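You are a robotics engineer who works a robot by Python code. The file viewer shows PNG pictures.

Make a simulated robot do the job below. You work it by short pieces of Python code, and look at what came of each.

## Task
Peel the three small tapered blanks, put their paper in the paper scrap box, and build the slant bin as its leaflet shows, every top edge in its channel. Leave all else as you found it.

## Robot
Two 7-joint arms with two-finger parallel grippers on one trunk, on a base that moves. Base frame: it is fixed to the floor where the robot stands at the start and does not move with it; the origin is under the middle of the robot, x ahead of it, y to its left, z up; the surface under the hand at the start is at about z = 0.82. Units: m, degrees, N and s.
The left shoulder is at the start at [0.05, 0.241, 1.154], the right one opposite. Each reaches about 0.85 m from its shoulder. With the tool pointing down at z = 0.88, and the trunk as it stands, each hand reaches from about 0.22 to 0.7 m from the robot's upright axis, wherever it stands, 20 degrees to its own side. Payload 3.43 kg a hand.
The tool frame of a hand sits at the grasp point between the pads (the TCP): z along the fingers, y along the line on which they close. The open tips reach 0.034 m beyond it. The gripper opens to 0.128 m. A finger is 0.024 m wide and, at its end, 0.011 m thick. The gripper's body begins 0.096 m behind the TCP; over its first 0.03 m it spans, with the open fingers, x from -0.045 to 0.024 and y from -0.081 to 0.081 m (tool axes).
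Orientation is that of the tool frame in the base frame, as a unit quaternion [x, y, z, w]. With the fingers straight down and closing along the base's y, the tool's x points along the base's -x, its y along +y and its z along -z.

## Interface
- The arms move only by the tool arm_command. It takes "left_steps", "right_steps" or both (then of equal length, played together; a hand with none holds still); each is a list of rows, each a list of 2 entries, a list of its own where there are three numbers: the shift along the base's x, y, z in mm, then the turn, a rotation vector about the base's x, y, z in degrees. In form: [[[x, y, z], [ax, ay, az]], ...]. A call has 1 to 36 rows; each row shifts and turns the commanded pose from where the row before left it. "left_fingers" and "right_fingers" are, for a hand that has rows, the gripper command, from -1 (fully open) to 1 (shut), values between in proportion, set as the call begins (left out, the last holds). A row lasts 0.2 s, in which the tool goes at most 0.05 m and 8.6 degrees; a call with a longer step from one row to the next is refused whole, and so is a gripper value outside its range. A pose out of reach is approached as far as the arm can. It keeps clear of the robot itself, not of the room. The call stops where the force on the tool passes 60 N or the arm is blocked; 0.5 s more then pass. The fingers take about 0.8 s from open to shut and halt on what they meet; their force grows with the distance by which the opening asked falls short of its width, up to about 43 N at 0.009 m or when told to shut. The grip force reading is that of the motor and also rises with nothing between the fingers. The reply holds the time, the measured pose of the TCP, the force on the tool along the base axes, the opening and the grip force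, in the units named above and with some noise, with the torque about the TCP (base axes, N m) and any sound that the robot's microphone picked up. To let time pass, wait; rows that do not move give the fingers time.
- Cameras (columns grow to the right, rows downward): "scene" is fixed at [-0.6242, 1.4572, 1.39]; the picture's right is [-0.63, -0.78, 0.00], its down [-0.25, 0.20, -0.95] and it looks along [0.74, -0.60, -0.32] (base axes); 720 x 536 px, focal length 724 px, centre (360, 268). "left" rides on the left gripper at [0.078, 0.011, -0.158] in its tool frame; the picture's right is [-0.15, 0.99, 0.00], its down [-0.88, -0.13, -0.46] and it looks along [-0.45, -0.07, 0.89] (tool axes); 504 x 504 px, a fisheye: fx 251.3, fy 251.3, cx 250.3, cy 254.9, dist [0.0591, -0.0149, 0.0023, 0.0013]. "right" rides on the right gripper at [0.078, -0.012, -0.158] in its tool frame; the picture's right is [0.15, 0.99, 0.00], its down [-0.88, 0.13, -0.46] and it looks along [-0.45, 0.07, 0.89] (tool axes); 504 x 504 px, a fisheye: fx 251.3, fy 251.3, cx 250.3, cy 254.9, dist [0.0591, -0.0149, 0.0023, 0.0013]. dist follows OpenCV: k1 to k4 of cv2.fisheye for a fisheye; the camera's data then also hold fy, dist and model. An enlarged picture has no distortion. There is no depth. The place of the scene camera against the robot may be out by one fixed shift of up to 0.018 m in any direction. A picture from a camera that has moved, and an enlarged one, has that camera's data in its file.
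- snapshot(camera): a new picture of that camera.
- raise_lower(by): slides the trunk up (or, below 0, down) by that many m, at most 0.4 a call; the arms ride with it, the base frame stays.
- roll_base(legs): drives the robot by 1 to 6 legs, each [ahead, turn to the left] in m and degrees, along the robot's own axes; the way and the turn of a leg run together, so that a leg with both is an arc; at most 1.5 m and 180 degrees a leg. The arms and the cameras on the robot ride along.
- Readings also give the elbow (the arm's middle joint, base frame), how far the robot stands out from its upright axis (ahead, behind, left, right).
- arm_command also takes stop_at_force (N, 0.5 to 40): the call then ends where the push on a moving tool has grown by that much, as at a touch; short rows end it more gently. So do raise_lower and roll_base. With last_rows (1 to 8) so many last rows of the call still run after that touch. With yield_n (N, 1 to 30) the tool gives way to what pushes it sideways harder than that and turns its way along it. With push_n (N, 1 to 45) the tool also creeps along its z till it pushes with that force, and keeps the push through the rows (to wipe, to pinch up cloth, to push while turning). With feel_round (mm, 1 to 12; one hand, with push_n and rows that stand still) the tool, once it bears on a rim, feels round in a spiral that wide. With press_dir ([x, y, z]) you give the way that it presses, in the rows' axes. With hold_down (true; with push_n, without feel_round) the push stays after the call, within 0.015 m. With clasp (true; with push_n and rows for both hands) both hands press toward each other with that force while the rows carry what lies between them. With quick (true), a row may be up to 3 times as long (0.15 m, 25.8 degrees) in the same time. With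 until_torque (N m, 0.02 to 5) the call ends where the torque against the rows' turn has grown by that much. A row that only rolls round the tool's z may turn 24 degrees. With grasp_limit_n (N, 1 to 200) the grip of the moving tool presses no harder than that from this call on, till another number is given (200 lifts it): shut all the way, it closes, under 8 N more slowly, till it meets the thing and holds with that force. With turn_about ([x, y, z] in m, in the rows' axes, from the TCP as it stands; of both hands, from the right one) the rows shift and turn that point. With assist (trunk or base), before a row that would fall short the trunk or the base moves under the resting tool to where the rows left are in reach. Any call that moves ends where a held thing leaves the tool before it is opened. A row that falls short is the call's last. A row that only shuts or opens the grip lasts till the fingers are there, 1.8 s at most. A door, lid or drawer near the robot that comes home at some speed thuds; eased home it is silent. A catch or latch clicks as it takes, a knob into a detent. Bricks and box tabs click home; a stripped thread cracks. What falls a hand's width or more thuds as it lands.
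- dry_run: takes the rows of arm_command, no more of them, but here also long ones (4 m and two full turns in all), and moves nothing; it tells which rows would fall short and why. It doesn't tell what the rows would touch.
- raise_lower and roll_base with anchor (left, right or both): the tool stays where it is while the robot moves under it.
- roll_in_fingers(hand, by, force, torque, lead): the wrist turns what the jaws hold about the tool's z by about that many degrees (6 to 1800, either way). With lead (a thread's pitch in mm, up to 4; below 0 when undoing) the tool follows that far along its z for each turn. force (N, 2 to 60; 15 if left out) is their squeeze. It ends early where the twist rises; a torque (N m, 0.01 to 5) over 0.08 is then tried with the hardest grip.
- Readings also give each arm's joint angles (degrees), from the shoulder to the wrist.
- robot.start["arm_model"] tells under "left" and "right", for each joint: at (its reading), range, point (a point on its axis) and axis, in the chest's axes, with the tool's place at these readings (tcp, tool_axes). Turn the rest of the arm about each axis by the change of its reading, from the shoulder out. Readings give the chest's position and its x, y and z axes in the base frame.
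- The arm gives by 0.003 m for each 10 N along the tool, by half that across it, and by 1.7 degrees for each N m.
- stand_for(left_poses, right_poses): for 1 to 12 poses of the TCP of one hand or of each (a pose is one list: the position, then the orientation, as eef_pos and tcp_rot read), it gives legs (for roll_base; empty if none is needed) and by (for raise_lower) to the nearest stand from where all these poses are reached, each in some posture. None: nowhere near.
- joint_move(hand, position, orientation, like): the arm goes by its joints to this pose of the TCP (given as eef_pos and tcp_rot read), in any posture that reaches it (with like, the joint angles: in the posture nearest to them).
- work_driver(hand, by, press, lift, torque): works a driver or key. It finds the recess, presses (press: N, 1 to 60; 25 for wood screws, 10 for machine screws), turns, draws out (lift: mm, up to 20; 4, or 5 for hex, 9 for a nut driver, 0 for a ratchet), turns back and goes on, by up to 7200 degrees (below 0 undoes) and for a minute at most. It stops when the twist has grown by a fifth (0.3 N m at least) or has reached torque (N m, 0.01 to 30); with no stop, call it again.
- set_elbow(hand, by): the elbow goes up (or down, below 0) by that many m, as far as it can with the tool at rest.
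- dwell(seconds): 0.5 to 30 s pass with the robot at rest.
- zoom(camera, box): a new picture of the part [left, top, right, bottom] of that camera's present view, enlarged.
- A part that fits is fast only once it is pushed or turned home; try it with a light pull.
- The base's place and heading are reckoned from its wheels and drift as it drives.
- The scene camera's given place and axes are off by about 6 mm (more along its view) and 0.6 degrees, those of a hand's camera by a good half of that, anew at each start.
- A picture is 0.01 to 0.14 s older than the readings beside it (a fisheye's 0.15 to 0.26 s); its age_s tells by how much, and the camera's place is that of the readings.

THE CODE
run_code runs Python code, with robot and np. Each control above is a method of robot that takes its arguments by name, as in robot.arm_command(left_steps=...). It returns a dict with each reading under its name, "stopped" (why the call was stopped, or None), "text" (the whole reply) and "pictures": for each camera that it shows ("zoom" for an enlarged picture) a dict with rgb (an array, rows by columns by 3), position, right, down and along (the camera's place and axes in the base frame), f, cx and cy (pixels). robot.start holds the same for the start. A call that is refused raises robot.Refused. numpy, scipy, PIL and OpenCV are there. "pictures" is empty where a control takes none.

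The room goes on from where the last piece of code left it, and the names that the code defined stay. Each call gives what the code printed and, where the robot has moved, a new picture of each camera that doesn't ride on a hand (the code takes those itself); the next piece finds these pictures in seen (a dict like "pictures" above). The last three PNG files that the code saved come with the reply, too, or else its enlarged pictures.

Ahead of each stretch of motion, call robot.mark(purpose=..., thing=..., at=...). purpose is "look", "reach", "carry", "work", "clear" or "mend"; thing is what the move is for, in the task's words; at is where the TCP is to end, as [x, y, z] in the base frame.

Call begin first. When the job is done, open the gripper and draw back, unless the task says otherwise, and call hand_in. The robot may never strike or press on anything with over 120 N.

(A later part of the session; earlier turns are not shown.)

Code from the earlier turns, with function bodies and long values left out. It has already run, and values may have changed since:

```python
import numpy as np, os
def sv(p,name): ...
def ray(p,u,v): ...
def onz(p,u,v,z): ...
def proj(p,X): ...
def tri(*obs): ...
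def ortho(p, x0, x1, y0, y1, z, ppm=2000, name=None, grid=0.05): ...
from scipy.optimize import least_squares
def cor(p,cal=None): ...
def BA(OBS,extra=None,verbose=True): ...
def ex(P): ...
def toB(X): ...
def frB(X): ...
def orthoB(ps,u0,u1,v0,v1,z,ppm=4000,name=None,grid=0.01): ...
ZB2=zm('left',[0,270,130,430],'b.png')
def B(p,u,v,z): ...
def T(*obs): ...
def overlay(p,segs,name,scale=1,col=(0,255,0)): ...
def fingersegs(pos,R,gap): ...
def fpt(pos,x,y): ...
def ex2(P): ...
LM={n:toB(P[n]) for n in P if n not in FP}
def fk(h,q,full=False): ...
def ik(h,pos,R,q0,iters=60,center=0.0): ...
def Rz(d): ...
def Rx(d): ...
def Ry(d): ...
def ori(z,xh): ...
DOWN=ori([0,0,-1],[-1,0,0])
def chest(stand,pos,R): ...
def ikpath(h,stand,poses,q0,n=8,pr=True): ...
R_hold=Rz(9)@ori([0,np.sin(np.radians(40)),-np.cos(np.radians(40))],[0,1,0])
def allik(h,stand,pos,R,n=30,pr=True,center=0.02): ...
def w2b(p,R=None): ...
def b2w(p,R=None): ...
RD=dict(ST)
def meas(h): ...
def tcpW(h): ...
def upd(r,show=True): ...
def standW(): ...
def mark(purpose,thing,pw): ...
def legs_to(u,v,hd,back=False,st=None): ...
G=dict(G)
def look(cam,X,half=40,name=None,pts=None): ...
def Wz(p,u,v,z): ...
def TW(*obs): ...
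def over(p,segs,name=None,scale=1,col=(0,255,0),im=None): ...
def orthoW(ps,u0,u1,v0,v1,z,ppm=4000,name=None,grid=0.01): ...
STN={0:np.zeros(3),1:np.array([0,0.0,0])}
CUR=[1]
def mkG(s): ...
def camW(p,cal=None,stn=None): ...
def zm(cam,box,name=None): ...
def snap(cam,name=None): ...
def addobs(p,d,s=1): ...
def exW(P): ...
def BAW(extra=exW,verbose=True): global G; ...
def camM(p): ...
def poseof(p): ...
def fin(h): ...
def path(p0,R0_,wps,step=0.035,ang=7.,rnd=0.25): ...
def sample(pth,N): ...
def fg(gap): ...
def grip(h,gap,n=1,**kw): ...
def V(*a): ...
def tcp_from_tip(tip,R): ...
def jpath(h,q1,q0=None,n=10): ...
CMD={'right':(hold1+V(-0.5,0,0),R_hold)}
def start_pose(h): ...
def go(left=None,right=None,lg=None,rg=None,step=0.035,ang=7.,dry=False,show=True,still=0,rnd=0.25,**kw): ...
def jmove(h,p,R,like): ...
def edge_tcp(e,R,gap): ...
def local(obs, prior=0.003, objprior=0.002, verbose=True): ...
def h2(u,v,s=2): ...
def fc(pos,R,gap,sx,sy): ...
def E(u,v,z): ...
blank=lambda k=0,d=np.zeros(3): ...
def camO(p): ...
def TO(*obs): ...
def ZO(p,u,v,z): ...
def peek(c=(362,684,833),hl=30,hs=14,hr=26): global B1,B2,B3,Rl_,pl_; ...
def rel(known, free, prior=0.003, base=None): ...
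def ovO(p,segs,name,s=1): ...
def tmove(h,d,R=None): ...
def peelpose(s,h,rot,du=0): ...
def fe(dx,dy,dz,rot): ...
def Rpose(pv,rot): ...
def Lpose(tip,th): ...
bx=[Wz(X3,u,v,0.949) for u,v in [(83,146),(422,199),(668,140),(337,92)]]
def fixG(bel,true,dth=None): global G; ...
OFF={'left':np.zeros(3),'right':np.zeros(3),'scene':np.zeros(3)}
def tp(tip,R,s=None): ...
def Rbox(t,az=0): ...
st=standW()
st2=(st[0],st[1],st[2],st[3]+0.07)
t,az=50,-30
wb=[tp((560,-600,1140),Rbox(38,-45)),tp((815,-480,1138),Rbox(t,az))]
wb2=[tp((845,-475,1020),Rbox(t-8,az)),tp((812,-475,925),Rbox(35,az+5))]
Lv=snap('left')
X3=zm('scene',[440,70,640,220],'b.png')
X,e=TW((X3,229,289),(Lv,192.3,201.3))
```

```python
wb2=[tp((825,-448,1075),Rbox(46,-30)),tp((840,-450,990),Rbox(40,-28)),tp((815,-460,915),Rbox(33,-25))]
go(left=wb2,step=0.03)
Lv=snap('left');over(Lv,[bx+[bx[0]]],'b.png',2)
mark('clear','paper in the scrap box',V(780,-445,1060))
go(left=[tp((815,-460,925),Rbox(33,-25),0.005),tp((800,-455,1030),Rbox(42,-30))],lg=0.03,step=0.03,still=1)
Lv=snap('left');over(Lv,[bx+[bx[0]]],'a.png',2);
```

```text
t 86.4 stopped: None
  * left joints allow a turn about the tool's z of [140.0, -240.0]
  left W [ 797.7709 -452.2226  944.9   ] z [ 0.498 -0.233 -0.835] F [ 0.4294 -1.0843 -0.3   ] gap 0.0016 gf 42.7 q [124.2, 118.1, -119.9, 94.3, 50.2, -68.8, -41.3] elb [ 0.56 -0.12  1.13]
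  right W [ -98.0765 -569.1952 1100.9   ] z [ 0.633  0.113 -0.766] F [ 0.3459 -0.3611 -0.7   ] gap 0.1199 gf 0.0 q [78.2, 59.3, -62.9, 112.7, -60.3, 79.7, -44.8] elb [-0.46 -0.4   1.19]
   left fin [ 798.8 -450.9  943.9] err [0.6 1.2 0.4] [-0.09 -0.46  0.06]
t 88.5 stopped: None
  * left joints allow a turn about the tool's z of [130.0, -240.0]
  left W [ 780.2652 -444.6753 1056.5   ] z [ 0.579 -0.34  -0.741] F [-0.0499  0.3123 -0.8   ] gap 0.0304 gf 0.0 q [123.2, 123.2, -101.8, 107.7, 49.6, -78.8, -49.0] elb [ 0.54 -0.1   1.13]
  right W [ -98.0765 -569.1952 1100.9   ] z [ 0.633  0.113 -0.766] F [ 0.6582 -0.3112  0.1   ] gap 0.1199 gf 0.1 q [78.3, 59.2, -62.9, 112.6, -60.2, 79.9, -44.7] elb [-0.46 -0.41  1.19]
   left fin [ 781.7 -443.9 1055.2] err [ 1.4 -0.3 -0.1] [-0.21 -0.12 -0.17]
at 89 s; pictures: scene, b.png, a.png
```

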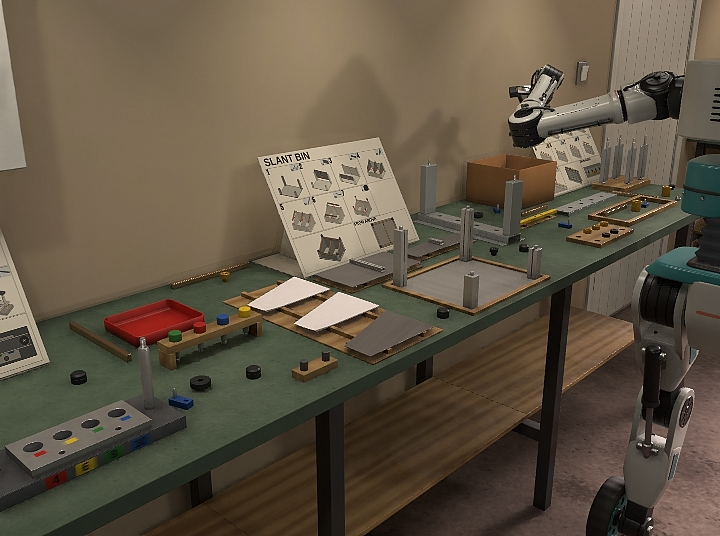

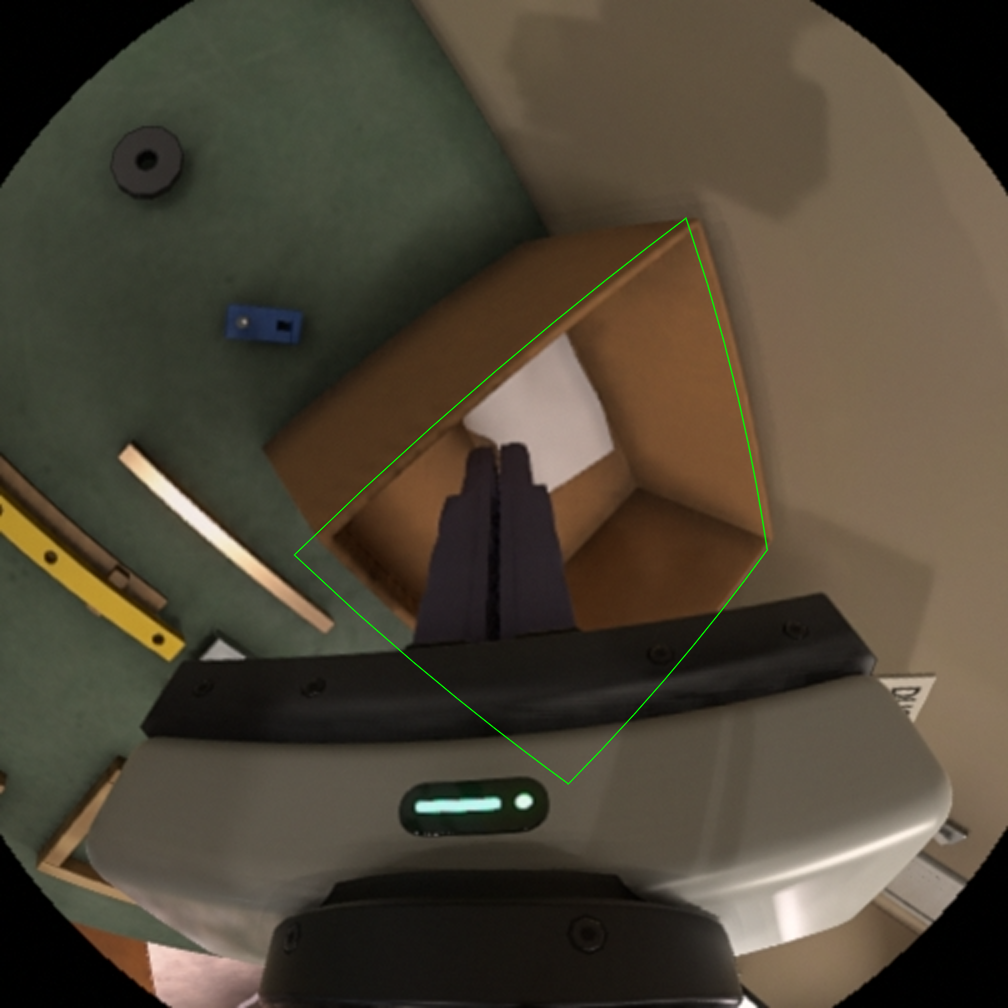

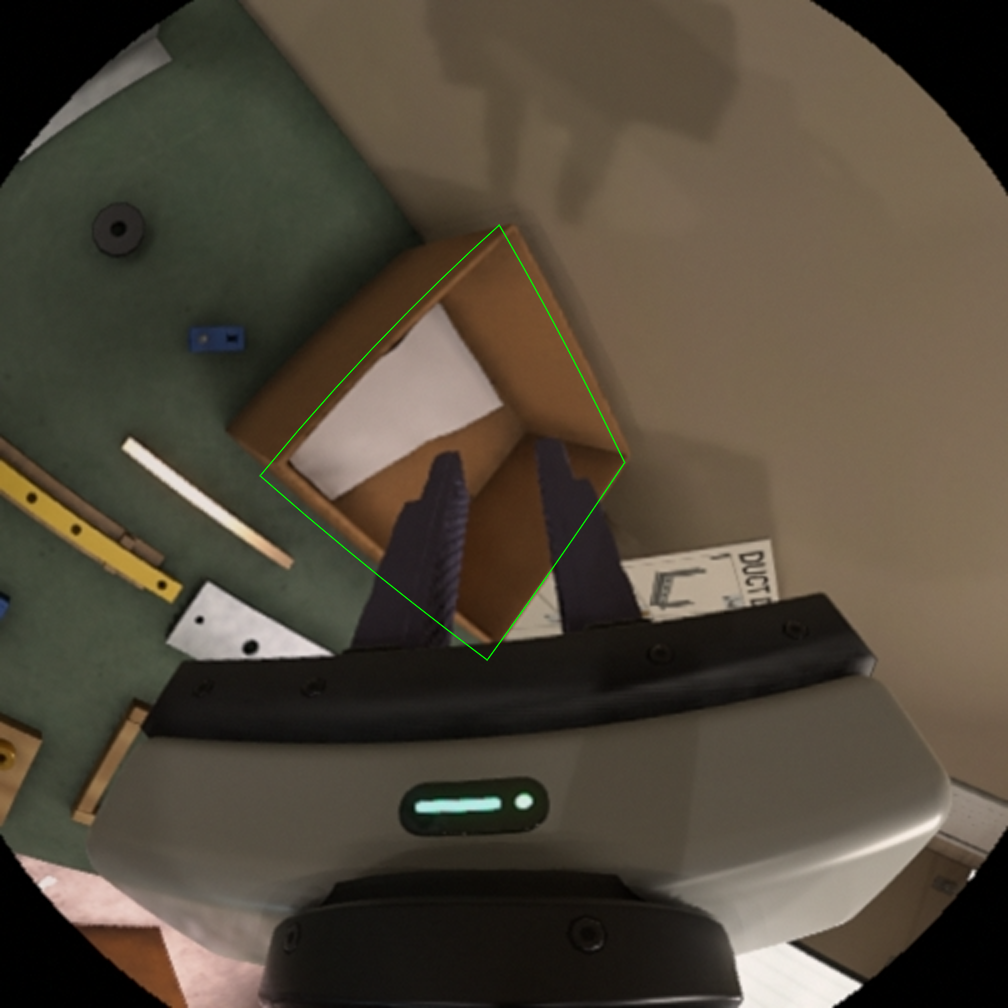

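```python
def rob(ahead,left,z,R,st=None):
    st=st or standW();M=Rz(st[2]);return (M@np.array([ahead,left,0])+np.array([st[0],st[1],z]),M@R)
wret=[tp((540,-600,1070),Rbox(25,-50)),rob(0.43,0.17,1.07,Rx(-30)@DOWN)]
ikpath('left',standW(),wret,RD['left_joint angles'])
go(left=wret,dry=True,step=0.045)
mark('clear','scrap box',wret[-1][0])
go(left=wret,step=0.045,ang=8,lg=0.020)
L=legs_to(0.07,0.62,0,back=True);print(L)
mark('reach','second tapered blank',V(500,790,1070))
r=upd(robot.roll_base(legs=L));CMD.clear()
CUR[0]=3;STN[3]=STN[2].copy();print(standW())
A1=look('left',[LM[n] for n in ('p2a','p2b','p2c','p2d','p3a','p3b')],70);over(A1,[LM[n] for n in LM],'a.png',2)
A3=look('right',[LM[n] for n in ('p2a','p2b','p2c','p2d','p3a','p3b')],70);over(A3,[LM[n] for n in LM],'c.png',2);
```

```text
left [ 124.   88. -106.  116.   76.  -96.  -27.] err 0.000 elbow [ 0.58 -0.25  1.23] wrist [ 0.47 -0.51  1.31]
left [ 108.   60. -101.  109.  121.  -69.   45.] err 0.000 elbow [ 0.53 -0.39  1.27] wrist [ 0.33 -0.6   1.27]
19 every row is in reach
t 92.4 stopped: None
  * left joints allow a turn about the tool's z of [220.0, -140.0]
  left W [ 208.1567 -609.4311 1074.2   ] z [-0.497 -0.011 -0.868] F [-0.2461 -0.2635 -0.1   ] gap 0.0205 gf 0.1 q [110.4, 59.3, -103.5, 108.9, 121.5, -68.4, 45.2] elb [ 0.53 -0.39  1.27]
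  right W [ -97.9941 -569.3102 1101.1   ] z [ 0.633  0.113 -0.766] F [-0.1475 -0.2797 -0.3   ] gap 0.1199 gf 0.1 q [78.5, 59.2, -62.8, 112.6, -60.1, 80.0, -44.6] elb [-0.46 -0.41  1.19]
   left fin [ 206.3 -608.2 1072.6] err [-2.1 -1.5  2.6] [ 0.03 -0.16  0.21]
[[0.0, -3.558120651154468], [-0.8001684761551732, 0.0], [0.0, 92.717235122452]]
t 100.9 stopped: None
  left W [ 497.1845  806.6165 1072.9   ] z [ 0.025 -0.499 -0.866] F [-0.2635  0.2461  0.    ] gap 0.0205 gf 0.0 q [110.2, 59.6, -103.4, 109.1, 121.4, -68.4, 45.0] elb [0.27 1.13 1.27]
  right W [ 465.3181  499.5106 1101.2   ] z [-0.133  0.629 -0.766] F [-1.1005 -0.5281  0.    ] gap 0.1199 gf 0.0 q [78.5, 59.1, -62.8, 112.5, -60.1, 80.1, -44.6] elb [0.31 0.13 1.19]
(np.float64(0.07594058324623393), np.float64(0.6169958039077921), np.float64(2.1408855287025053), 1.2151)
at 101 s; pictures: scene, a.png, c.png
```

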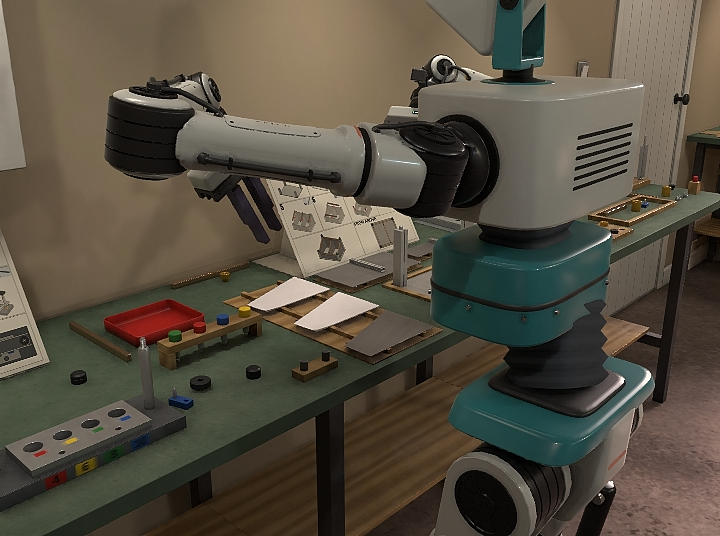

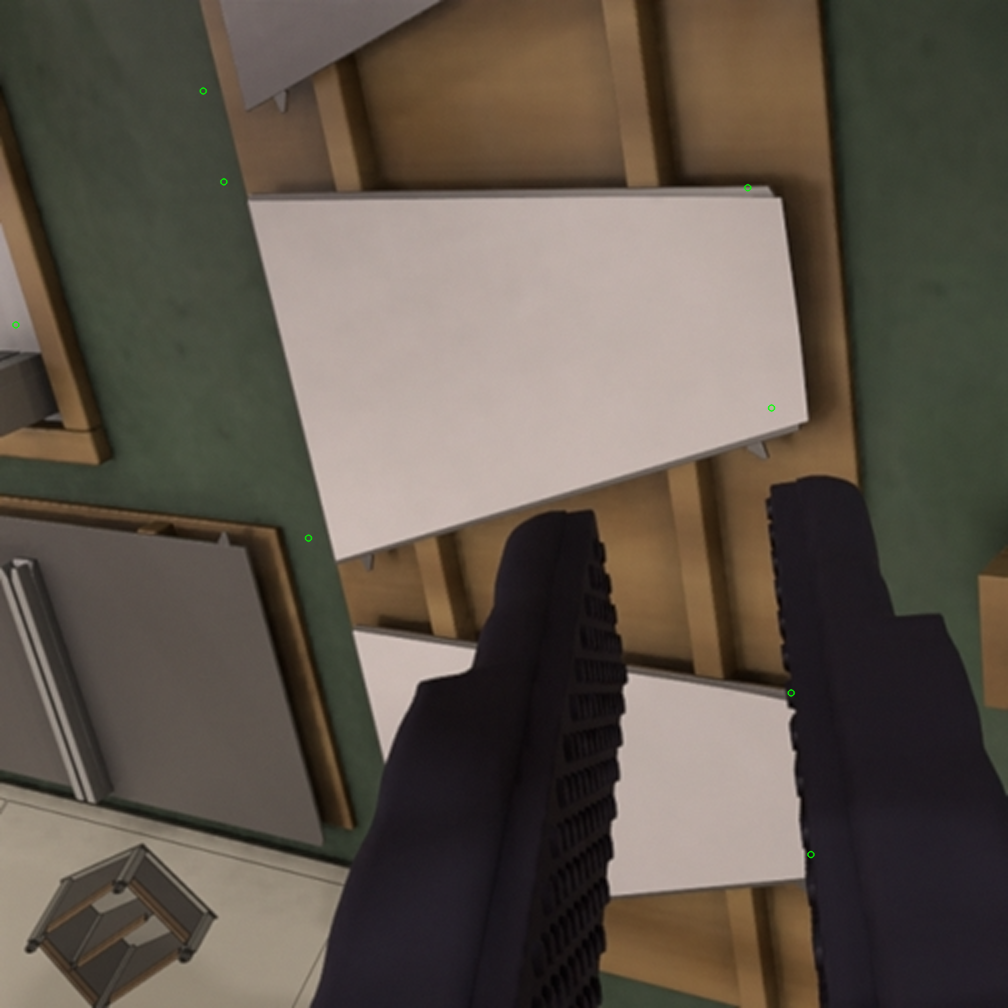

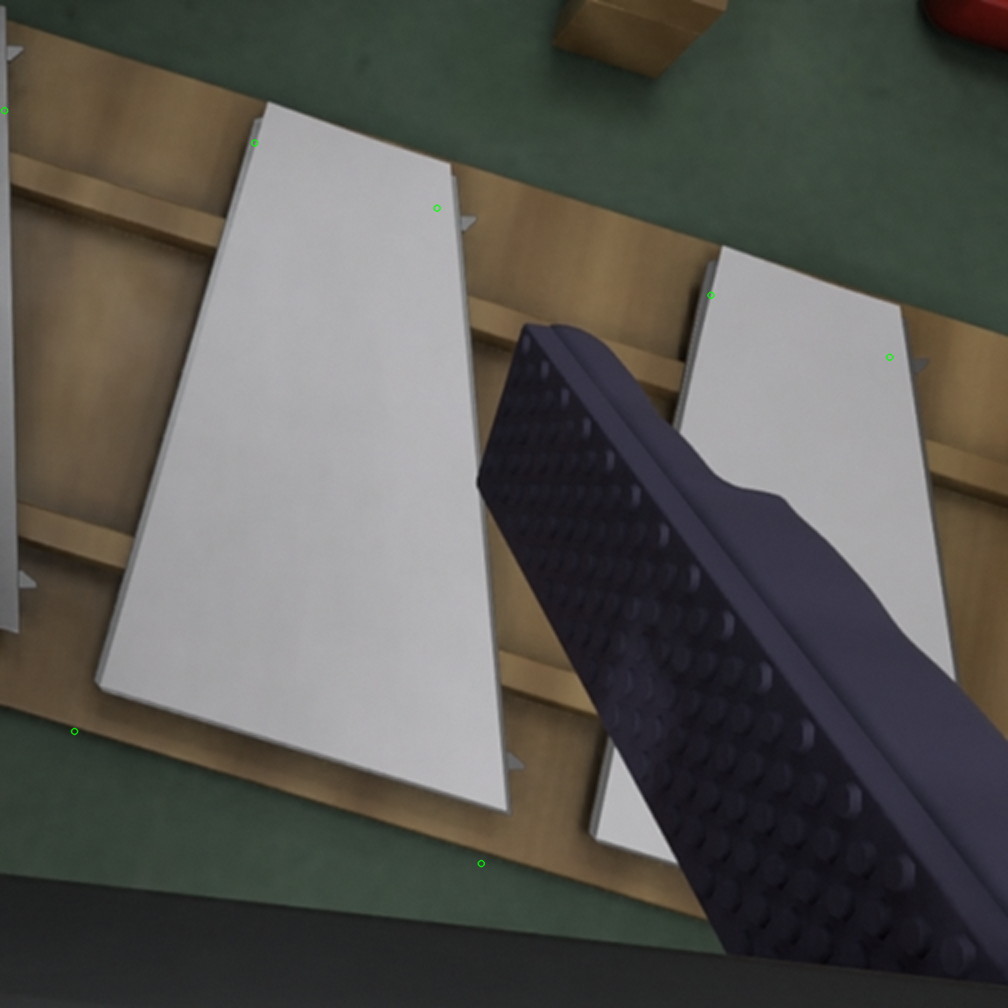

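```python
def loc(*items,apply=True):
    bel=[];tru=[]
    for p,d,s in items:
        b=[];t=[]
        for n,(u,v) in d.items():
            X=LM[n];b.append(Wz(p,*h2(u,v,s),X[2]));t.append(X)
        print(p['cam'],((np.array(t)-np.array(b))[:,:2]*1000).round(1).tolist());bel+=b;tru+=t
    if apply: fixG(np.array(bel),np.array(tru))
oL=dict(p2a=(781,197),p2b=(808,421),p2c=(337,559),p2d=(249,199));oR=dict(p2a=(268,101),p2b=(451,161),p2c=(505,810),p2d=(103,688),p3a=(722,245),p3b=(902,305))
loc((A1,oL,2),(A3,oR,2));loc((A1,oL,2),(A3,oR,2),apply=False)
print(standW())
for n in oL: print(n,TW((A1,*h2(*oL[n])),(A3,*h2(*oR[n]))),LM[n])
st=standW()
hold2=tcp_from_tip(V(399.2+142.6,581.5,832),R_hold)
R_sc=Rx(-50)@DOWN;GS=0.014
pre=edge_tcp(V(495,690,836),R_sc,GS)
ikpath('right',st,[(hold2+V(0,-8,70),R_hold),(hold2,R_hold)],RD['right_joint angles'])
ikpath('left',st,[(pre+V(0,10,50),R_sc),(pre,R_sc)],RD['left_joint angles']);
```

```text
left [[-2.2, -9.2], [-2.9, -10.7], [-6.3, -11.0], [-5.1, -8.9]]
right [[-0.2, -14.2], [-0.4, -16.0], [-3.0, -15.8], [-4.0, -13.5], [-0.0, -16.6], [-0.7, -17.4]]
fix -1.3 [ -2.4876 -13.3205] res [2.8864 3.0754 3.7127 2.918  2.5328 2.95   2.3753 1.9516 1.7999 1.1756]
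left [[-1.3, 2.6], [-1.9, 2.4], [-1.3, 3.5], [-0.0, 2.9]]
right [[0.6, -2.5], [0.4, -2.9], [1.9, -1.4], [0.9, -1.7], [0.8, -1.6], [0.1, -1.2]]
(np.float64(0.07341186613574692), np.float64(0.6148864110013389), np.float64(0.8391842178169089), 1.2151)
p2a (array([0.4972, 0.6832, 0.8397]), array([0.6056, 0.6056])) [0.4976 0.6832 0.8349]
p2b (array([0.5545, 0.6835, 0.8375]), array([0.7211, 0.7211])) [0.5552 0.6832 0.8324]
p2c (array([0.6123, 0.5041, 0.8367]), array([1.1282, 1.1282])) [0.6145 0.503  0.8325]
p2d (array([0.4973, 0.5039, 0.8368]), array([0.1697, 0.1697])) [0.4984 0.5027 0.8327]
right [ 65.  41. -74.  91. -76.  66. -58.] err 0.000 elbow [0.36 0.19 1.12] wrist [0.57 0.4  1.11]
right [ 59.  37. -76.  85. -78.  60. -64.] err 0.000 elbow [0.35 0.21 1.09] wrist [0.57 0.41 1.04]
left [  79.   56. -104.  104.  129.  -39.   18.] err 0.000 elbow [0.3  1.11 1.17] wrist [0.49 0.9  1.06]
left [  73.   52. -104.   99.  129.  -35.   13.] err 0.000 elbow [0.31 1.09 1.15] wrist [0.49 0.89 1.01]
at 101 s; pictures: none, as the robot has not moved
```

```python
def loc2(*items,extra=(),pxy=0.0015,pz=0.004,pth=0.05):
    global G
    rays=[]
    for p,d,s in items:
        for n,(u,v) in d.items():
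            X=LM[n] if isinstance(n,str) else V(*n)
            rays.append((*ray(camW(p),*h2(u,v,s)),p['cam'],np.array(X),None))
    for p,h,X,u,v in extra: rays.append((*ray(camW(p),u,v),p['cam'],np.array(X),h))
    c=np.array([*standW()[:2],0]);idx={'left':3,'right':6}
    def mv(x,o,h): M=Rz(np.degrees(x[2]));return M@(o-c)+c+np.r_[x[:2],0]+x[idx[h]:idx[h]+3]
    def res(x):
        r=[];M=Rz(np.degrees(x[2]))
        for o,d,cam,X,h in rays:
            if cam in idx: o=mv(x,o,cam);d=M@d
            if h: X=mv(x,X,h)
            w=X-o;r.append((w-d*(w@d))/0.0004)
        return np.r_[np.concatenate(r),x[:2]/0.05,x[2]/pth,x[3:5]/pxy,(x[5]+0.003)/pz,x[6:8]/pxy,(x[8]+0.003)/pz]
    s=least_squares(res,np.zeros(9),loss='soft_l1',x_scale=0.001);x=s.x
    fixG(c,c+np.r_[x[:2],0],x[2]);OFF['left']=x[3:6].copy();OFF['right']=x[6:9].copy()
    print('res',(np.linalg.norm(s.fun[:-9].reshape(-1,3),axis=1)*0.4).round(1),'OFF',(x[3:6]*1000).round(1),(x[6:9]*1000).round(1))
loc2((A1,oL,2),(A3,oR,2))
def O(h,wps): return [(np.array(w[0])-OFF[h],)+tuple(w[1:]) for w in wps]
def T_(left=None,right=None,**kw): return go(left=O('left',left) if left else None,right=O('right',right) if right else None,**kw)
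def finT(h):
    p,R=fin(h);return p+OFF[h],R
pre=edge_tcp(V(496,691,838),R_sc,GS)
mark('reach','second tapered blank',hold2)
T_(right=[(hold2+V(0,-8,70),R_hold),(hold2+V(0,0,12),R_hold,0.02)],left=[(pre+V(0,12,50),R_sc),(pre,R_sc,0.02)],lg=GS,still=2)
pl_,Rl_=fin('left');pr_,Rr_=fin('right');g=RD['left_finger_gap']
sg=fingersegs(pl_+OFF['left'],Rl_,g)+fingersegs(pr_+OFF['right'],Rr_,RD['right_finger_gap'])+[LM[n] for n in LM if n[:2]=='p2']
A1=look('left',[LM['p2a'],LM['p2b']],42);ovO(A1,sg,'a.png',2)
A2=look('scene',[LM['p2a']],20);ovO(A2,sg,'b.png',1)
A3=look('right',[LM['p2a'],LM['p2b']],42);ovO(A3,sg,'c.png',2)
```

```text
fix 0.29 [ 0.3483 -2.7447] res [0.]
res [0.5 0.2 0.3 0.4 0.1 0.7 0.6 0.7 0.4 0.2] OFF [-0.8  1.2 -2.5] [ 0.8 -1.3 -1. ]
t 103.3 stopped: None
  * left_mean force [0.02, -0.33, -0.21]
  * right_mean force [0.11, -0.13, -0.54]
  * left joints allow a turn about the tool's z of [190.0, -180.0]
  * right joints allow a turn about the tool's z of [240.0, -110.0]
  left W [497.0293 714.1194 869.9   ] z [ 0.002 -0.765 -0.644] F [-0.018  -0.0984 -0.4   ] gap 0.0144 gf 0.0 q [72.6, 51.2, -102.8, 98.5, 128.3, -36.4, 14.4] elb [0.31 1.09 1.15]
  right W [543.8192 558.1498 873.1   ] z [-0.099  0.633 -0.768] F [-0.9753 -0.3298  0.6   ] gap 0.1199 gf 0.1 q [59.2, 38.3, -74.0, 86.5, -78.7, 62.3, -62.6] elb [0.35 0.2  1.09]
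   left fin [497.4 710.4 869.6] err [ 0.6 -0.9  1.9] [ 0.08  0.15 -0.03]
   right fin [544.5 560.  871. ] err [ 0.1 -1.2 -0.1] [-0.06 -0.08 -0.01]
at 103 s; pictures: scene, a.png, b.png, c.png
```

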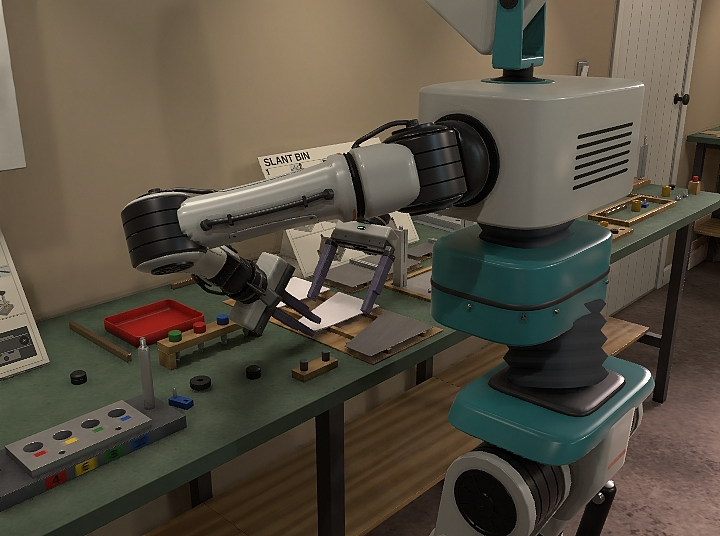

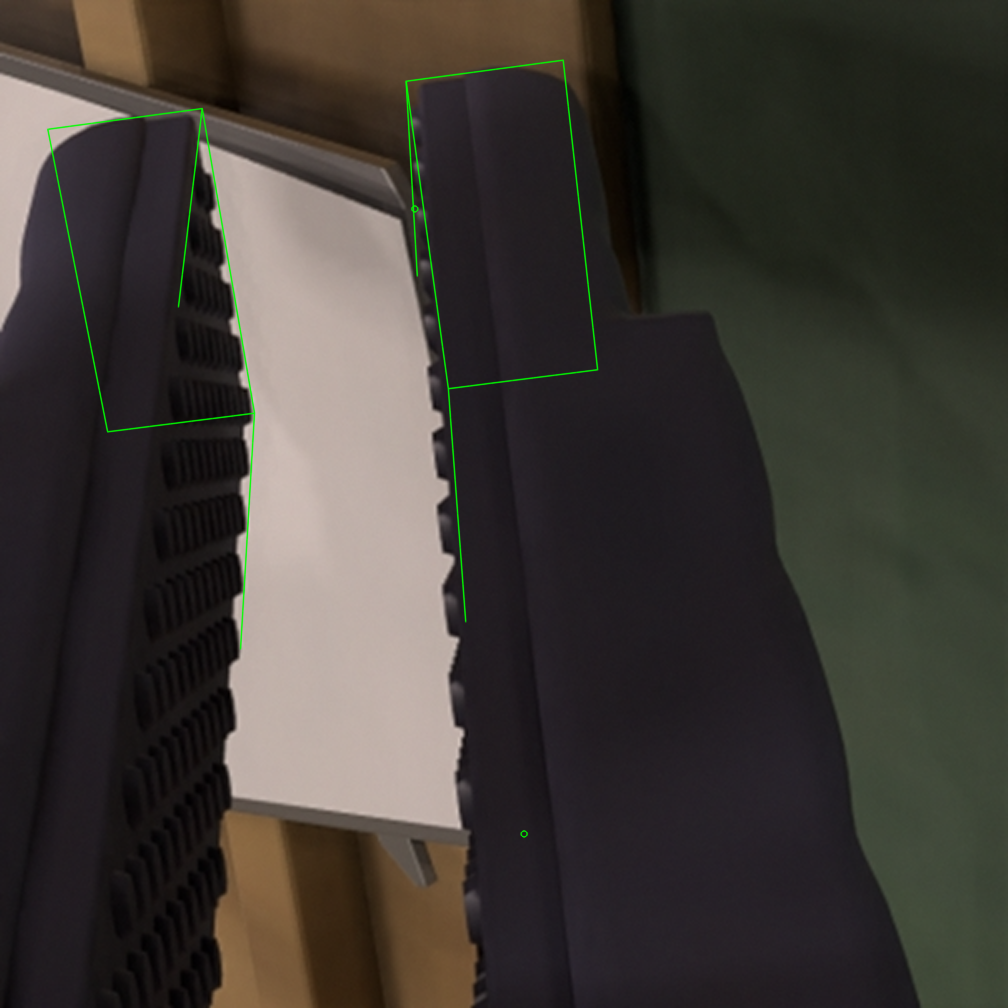

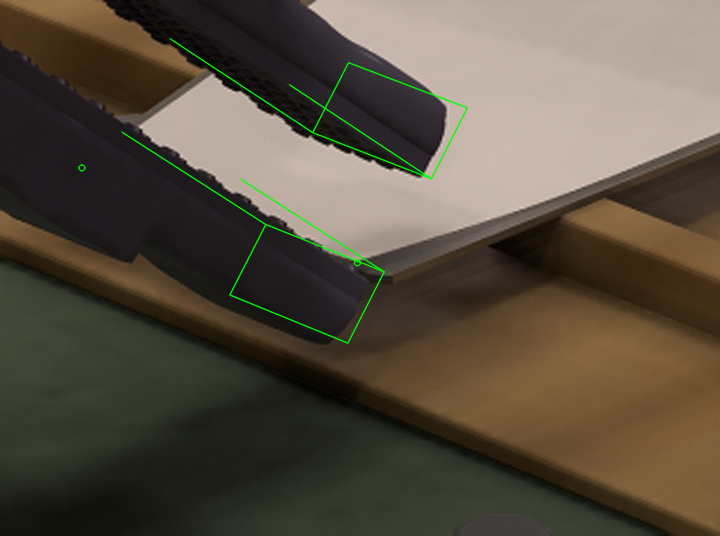

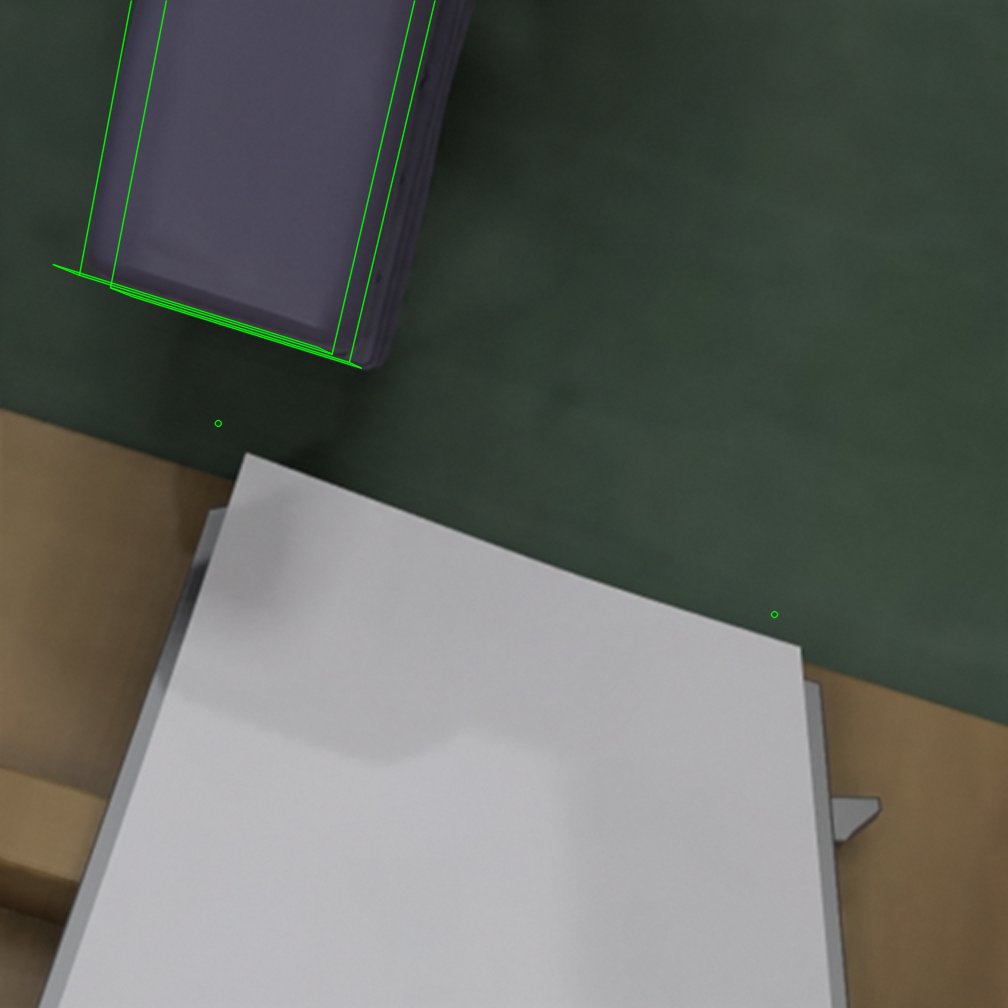

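```python
LM['b2a']=LM['b1a']+V(142.6,0.2,0);LM['b3a']=LM['b1a']+V(285.1,0.2,0)
gr=RD['right_finger_gap']
A4=look('scene',[fc(pr_,Rr_,gr,1,1),fc(pr_,Rr_,gr,1,-1),fc(pr_,Rr_,gr,-1,-1)],25,'a.png')
print(proj(camW(A4),[fc(pr_+OFF['right'],Rr_,gr,sx,sy) for sx,sy in ((1,1),(-1,1),(1,-1),(-1,-1))]))
sv(A2,'b.png')
```

```text
[[ 68.3459 180.2796]
 [127.0294 225.1829]
 [598.5409 317.186 ]
 [652.9839 362.354 ]]
at 103 s; pictures: a.png, b.png
```

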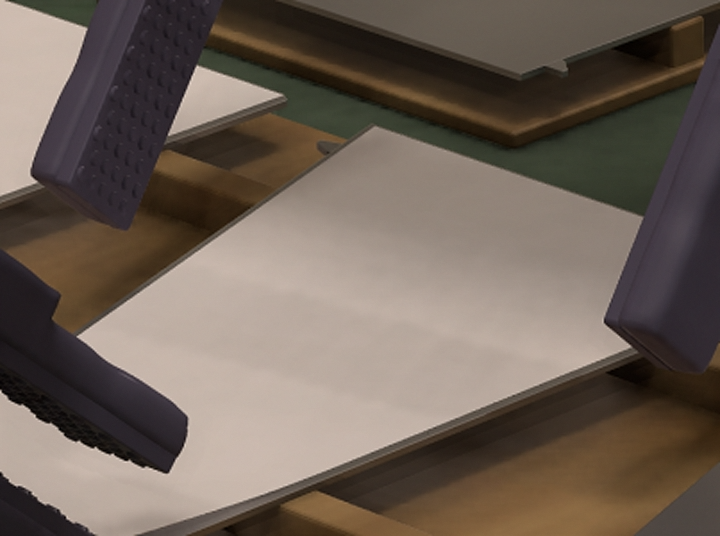

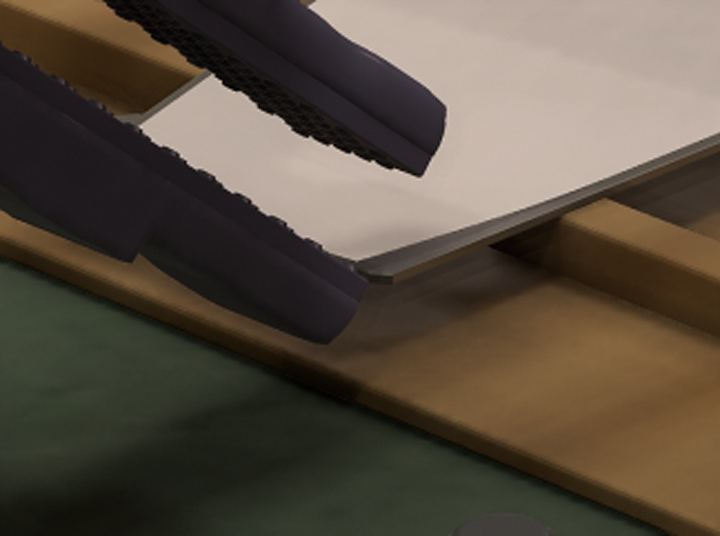

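```python
obs=[(A1,'obj',LM['p2a'],*h2(401,218)),(A1,'obj',LM['b2a'],*h2(383,167)),(A1,'obj',LM['ear1']+V(142.6,0.2,0),*h2(432,884)),
(A2,'left',fc(pl_,Rl_,g,1,1),368,282),(A2,'left',fc(pl_,Rl_,g,1,-1),422,177),(A2,'obj',LM['b2a'],392,277),
(A3,'obj',LM['p2a'],*h2(246,453)),(A3,'obj',LM['p2b'],*h2(800,647)),(A3,'obj',LM['b2a'],*h2(210,510)),(A3,'left',fc(pl_,Rl_,g,-1,1),*h2(372,368)),
(A4,'right',fc(pr_,Rr_,gr,1,1),70,185),(A4,'right',fc(pr_,Rr_,gr,-1,1),129,229),(A4,'right',fc(pr_,Rr_,gr,1,-1),605,321),(A4,'obj',LM['p2c'],375,126)]
dL,dR,dO=local(obs,objprior=0.0007);OFF['left']=dL;OFF['right']=dR
e_true=pl_+Rl_@np.array([0,g/2,.034])+dL;rt=pr_+dR
print('lower edge',e_true*1000,'paper corner',(LM['p2a']+dO)*1000,'blank corner',(LM['b2a']+dO)*1000,'right err',(rt-hold2)*1000)
c0=CMD['left'][0].copy();ecmd0=e_true.copy()
tR=CMD['right'][0]+(hold2+np.r_[dO[:2],0]-rt)
go(right=[(tR,R_hold)],left=[(E(496,686.5,832),R_sc)],step=0.006)
grip('right',0,grasp_limit_n=22)
pl_,Rl_=fin('left');print('edge',(pl_+Rl_@np.array([0,g/2,.034])+dL)*1000)
B1=look('left',[LM['p2a']],24,'a.png');B2=look('scene',[LM['p2a']],12,'b.png');B3=look('right',[LM['p2a']],22,'c.png')
```

```text
res [0.3 0.2 0.1 0.4 0.1 0.2 0.1 0.3 0.3 0.4 0.3 0.2 0.4 0.6] dL [-1.691   3.7665 -2.1616] dR [-2.4613  0.9275 -0.4029] dObj [ 0.1758  0.3035 -0.0423]
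lower edge [495.6155 692.7957 840.0051] paper corner [497.7441 683.5395 834.8697] blank corner [495.8694 678.268  831.8909] right err [-3.1333  1.0069 12.5564]
t 104.6 stopped: None
  * left joints allow a turn about the tool's z of [190.0, -180.0]
  * right joints allow a turn about the tool's z of [280.0, -100.0]
  left W [496.9414 707.5275 860.6   ] z [ 0.002 -0.764 -0.646] F [-0.0096 -0.6082  0.7   ] gap 0.0144 gf 0.1 q [71.4, 49.9, -102.7, 97.4, 128.0, -35.7, 14.0] elb [0.31 1.09 1.14]
  right W [549.0603 557.9023 859.9   ] z [-0.099  0.633 -0.768] F [-0.0084  0.5098  0.1   ] gap 0.1199 gf 0.1 q [58.2, 37.3, -74.2, 84.0, -78.7, 61.9, -64.7] elb [0.35 0.21 1.08]
   left fin [497.6 705.5 860.9] err [0.4 0.5 1.2] [ 0.15  0.14 -0.05]
   right fin [547.  558.8 858.7] err [-0.8 -1.6  0.2] [-0.09 -0.07  0.09]
t 106.3 stopped: None
  * left_mean force [0.24, -0.08, -0.2]
  * right_mean force [0.17, 0.03, -0.01]
  * right joints allow a turn about the tool's z of [280.0, -100.0]
  left W [496.9954 707.8226 860.8   ] z [ 0.002 -0.764 -0.646] F [-0.4475 -0.2231 -0.6   ] gap 0.0144 gf 0.1 q [71.4, 49.9, -102.7, 97.4, 128.0, -35.7, 14.0] elb [0.32 1.09 1.14]
  right W [549.0963 558.0991 860.1   ] z [-0.098  0.634 -0.767] F [0.2244 0.6706 0.    ] gap 0.0983 gf 21.1 q [58.2, 37.4, -74.2, 84.2, -78.8, 61.7, -64.7] elb [0.35 0.21 1.08]
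edge [495.7761 688.1786 831.487 ]
at 106 s; pictures: scene, a.png, b.png, c.png
```

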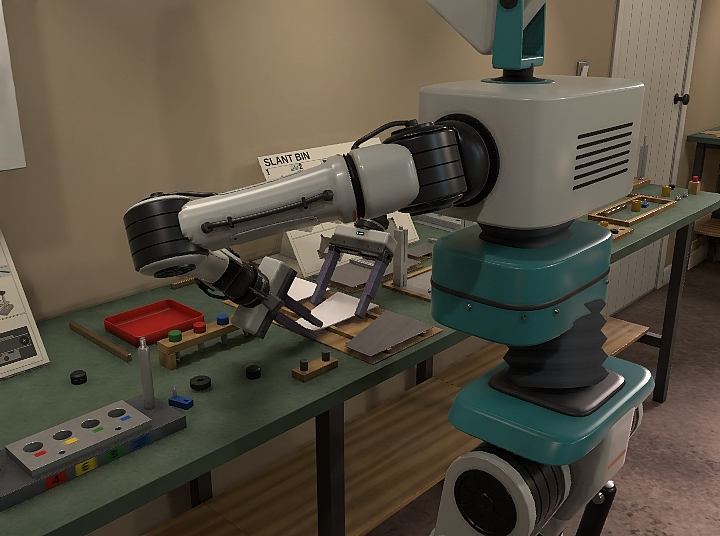

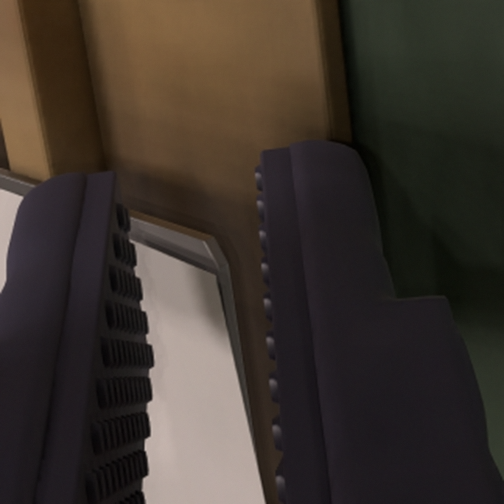

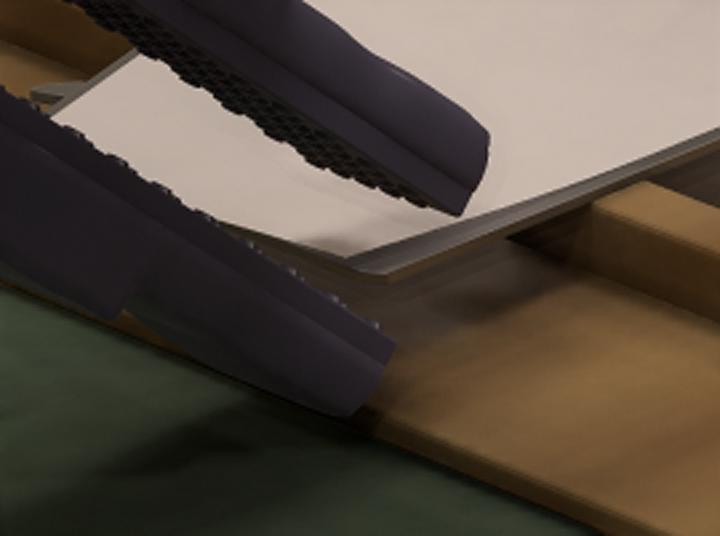

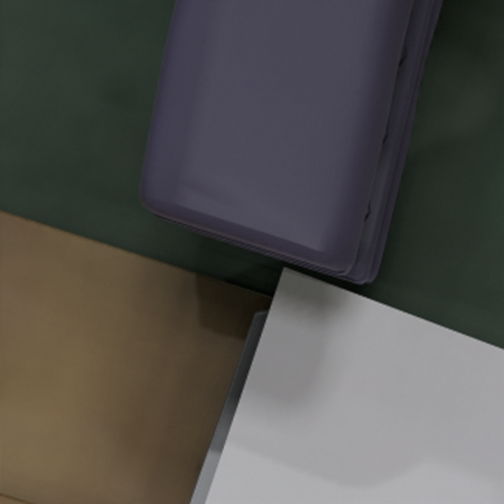

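```python
g=RD['left_finger_gap']
Q=rel([(B2,'left',fc(pl_,Rl_,g,1,1),396,345),(B2,'left',fc(pl_,Rl_,g,1,-1),461,216),(B3,'left',fc(pl_,Rl_,g,-1,1),367,283),(B3,'left',fc(pl_,Rl_,g,-1,-1),348,277)],
 {'pc':[(B2,344,258),(B3,284,267),(B1,216,275)],'ba':[(B2,386,275),(B3,255,314),(B1,205,239)]},prior=0.002)
e_true=pl_+Rl_@np.array([0,g/2,.034])+OFF['left']
for n in Q: print(n,(Q[n]*1000).round(1),'tool',(Rl_.T@(Q[n]-pl_-OFF['left'])*1000).round(1))
print('edge',e_true*1000)
```

```text
res [0.4 0.4 0.4 0.  0.  0.1 0.1 0.2 0.2 0.1] dL [-1.3  4.2 -2.5] dR [-2.8  1.3 -0.8]
pc [498.8 684.  835.2] tool [-2.6  1.1 34.9]
ba [496.7 679.1 832.1] tool [-0.5  0.3 40.7]
edge [496.2035 688.6481 831.1347]
at 106 s; pictures: none, as the robot has not moved
```

```python
c0=CMD['left'][0].copy();ecmd0=e_true.copy()
mark('work','paper corner of second blank',E(497.5,679,842))
go(left=[(E(497,681.7,831.3),R_sc,0.003),(E(497,681.0,836),R_sc,0.002),(E(497.5,679.3,842),R_sc,0.002)],rnd=0,still=2)
peek((502,678,840),30,14,26)
```

```text
t 108.6 stopped: None
  * left_mean force [0.05, -0.07, -0.05]
  * right_mean force [0.03, -0.15, 0.08]
  * left joints allow a turn about the tool's z of [200.0, -180.0]
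  left W [499.1937 698.1693 871.3   ] z [ 0.002 -0.764 -0.646] F [-0.5902  0.108   0.6   ] gap 0.0144 gf 0.0 q [74.1, 49.0, -104.3, 98.6, 127.9, -34.8, 16.5] elb [0.32 1.08 1.15]
  right W [549.0963 558.0991 860.1   ] z [-0.1    0.633 -0.768] F [ 0.5542 -0.3047  0.5   ] gap 0.098 gf 20.7 q [58.3, 37.4, -74.1, 84.3, -78.8, 61.7, -64.6] elb [0.35 0.21 1.08]
   left fin [499.1 695.4 870.8] err [ 0.6 -0.3  0.2] [ 0.07  0.09 -0.04]
edge now [497.7612 678.2041 840.8453]
at 109 s; pictures: scene, a.png, b.png, c.png
```

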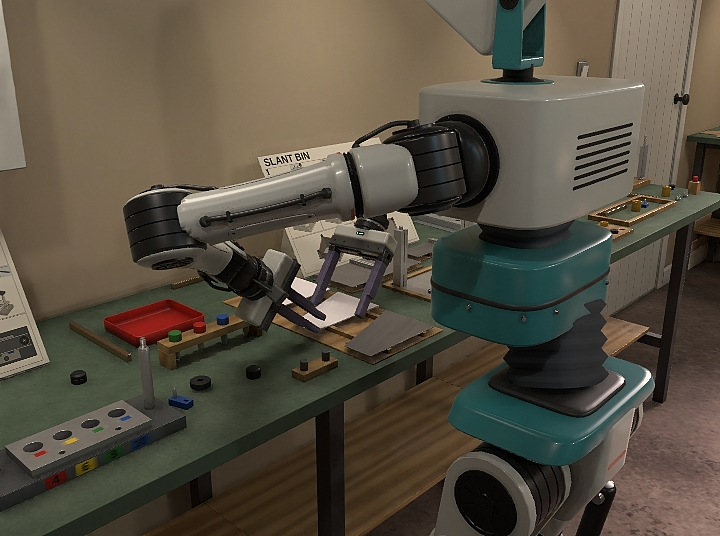

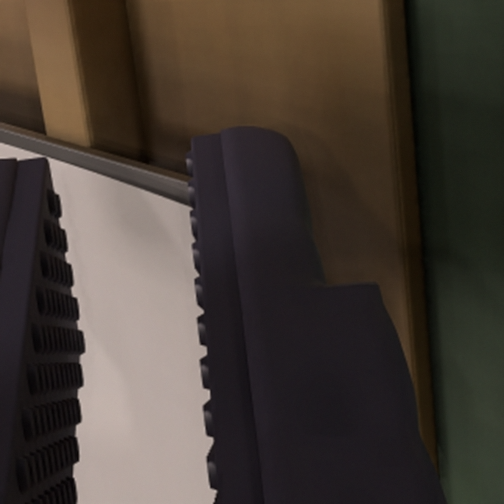

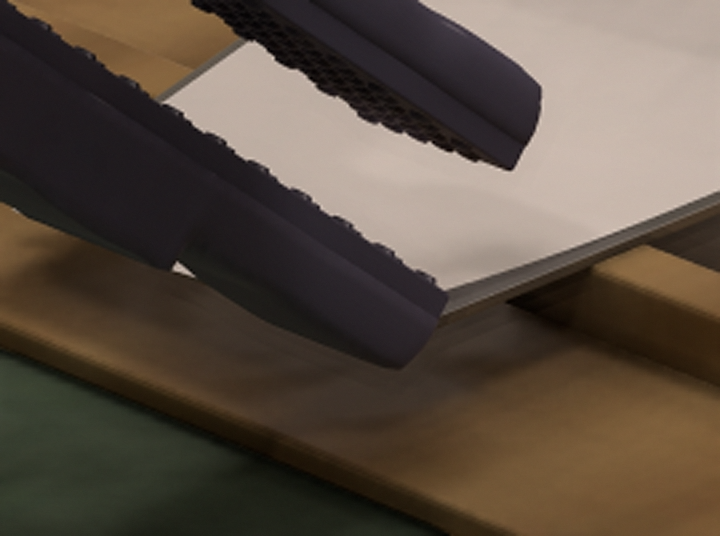

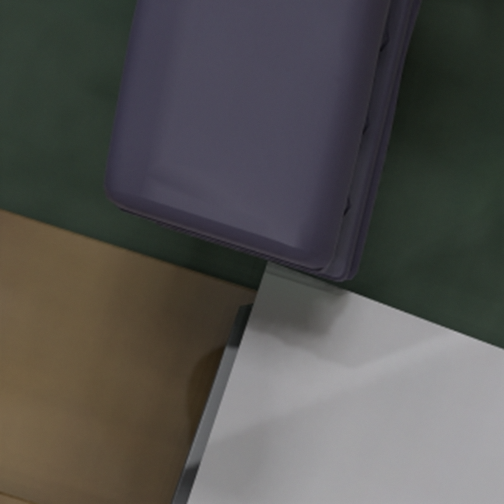

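```python
def tipT(h):
    p,R=finT(h);return p+0.034*R[:,2]
tgt=V(501,679.85,834.05);zt=R_sc[:,2];yt=R_sc[:,1]
t0=tipT('left');print(t0*1000)
def Ltip(t): return (CMD['left'][0]+(t-t0),R_sc)
w=[Ltip(t0-0.006*zt),Ltip(tgt-0.009*zt),Ltip(tgt-0.003*zt)]
mark('mend','paper corner of second blank',w[-1][0])
go(left=w,lg=0.009,step=0.004,still=2)
peek((502,681,835),24,12,22)
```

```text
[497.7667 673.569  846.355 ]
t 110.7 stopped: None
  * left_mean force [-0.16, 0.36, -0.13]
  * right_mean force [0.13, -0.1, -0.02]
  * left joints allow a turn about the tool's z of [190.0, -180.0]
  left W [502.6826 706.6803 860.1   ] z [ 0.002 -0.764 -0.646] F [-0.7246 -0.0707  0.    ] gap 0.0087 gf 0.2 q [71.8, 49.3, -102.9, 96.3, 128.9, -36.1, 13.4] elb [0.32 1.08 1.15]
  right W [549.0963 558.0991 860.1   ] z [-0.1    0.633 -0.768] F [-0.6526  0.3227  1.3   ] gap 0.098 gf 21.2 q [58.3, 37.4, -74.1, 84.3, -78.8, 61.7, -64.6] elb [0.35 0.21 1.08]
   left fin [502.4 705.1 861. ] err [0.7 0.9 0.8] [0.19 0.16 0.05]
edge now [501.0924 686.1977 833.2087]
at 111 s; pictures: scene, a.png, b.png, c.png
```

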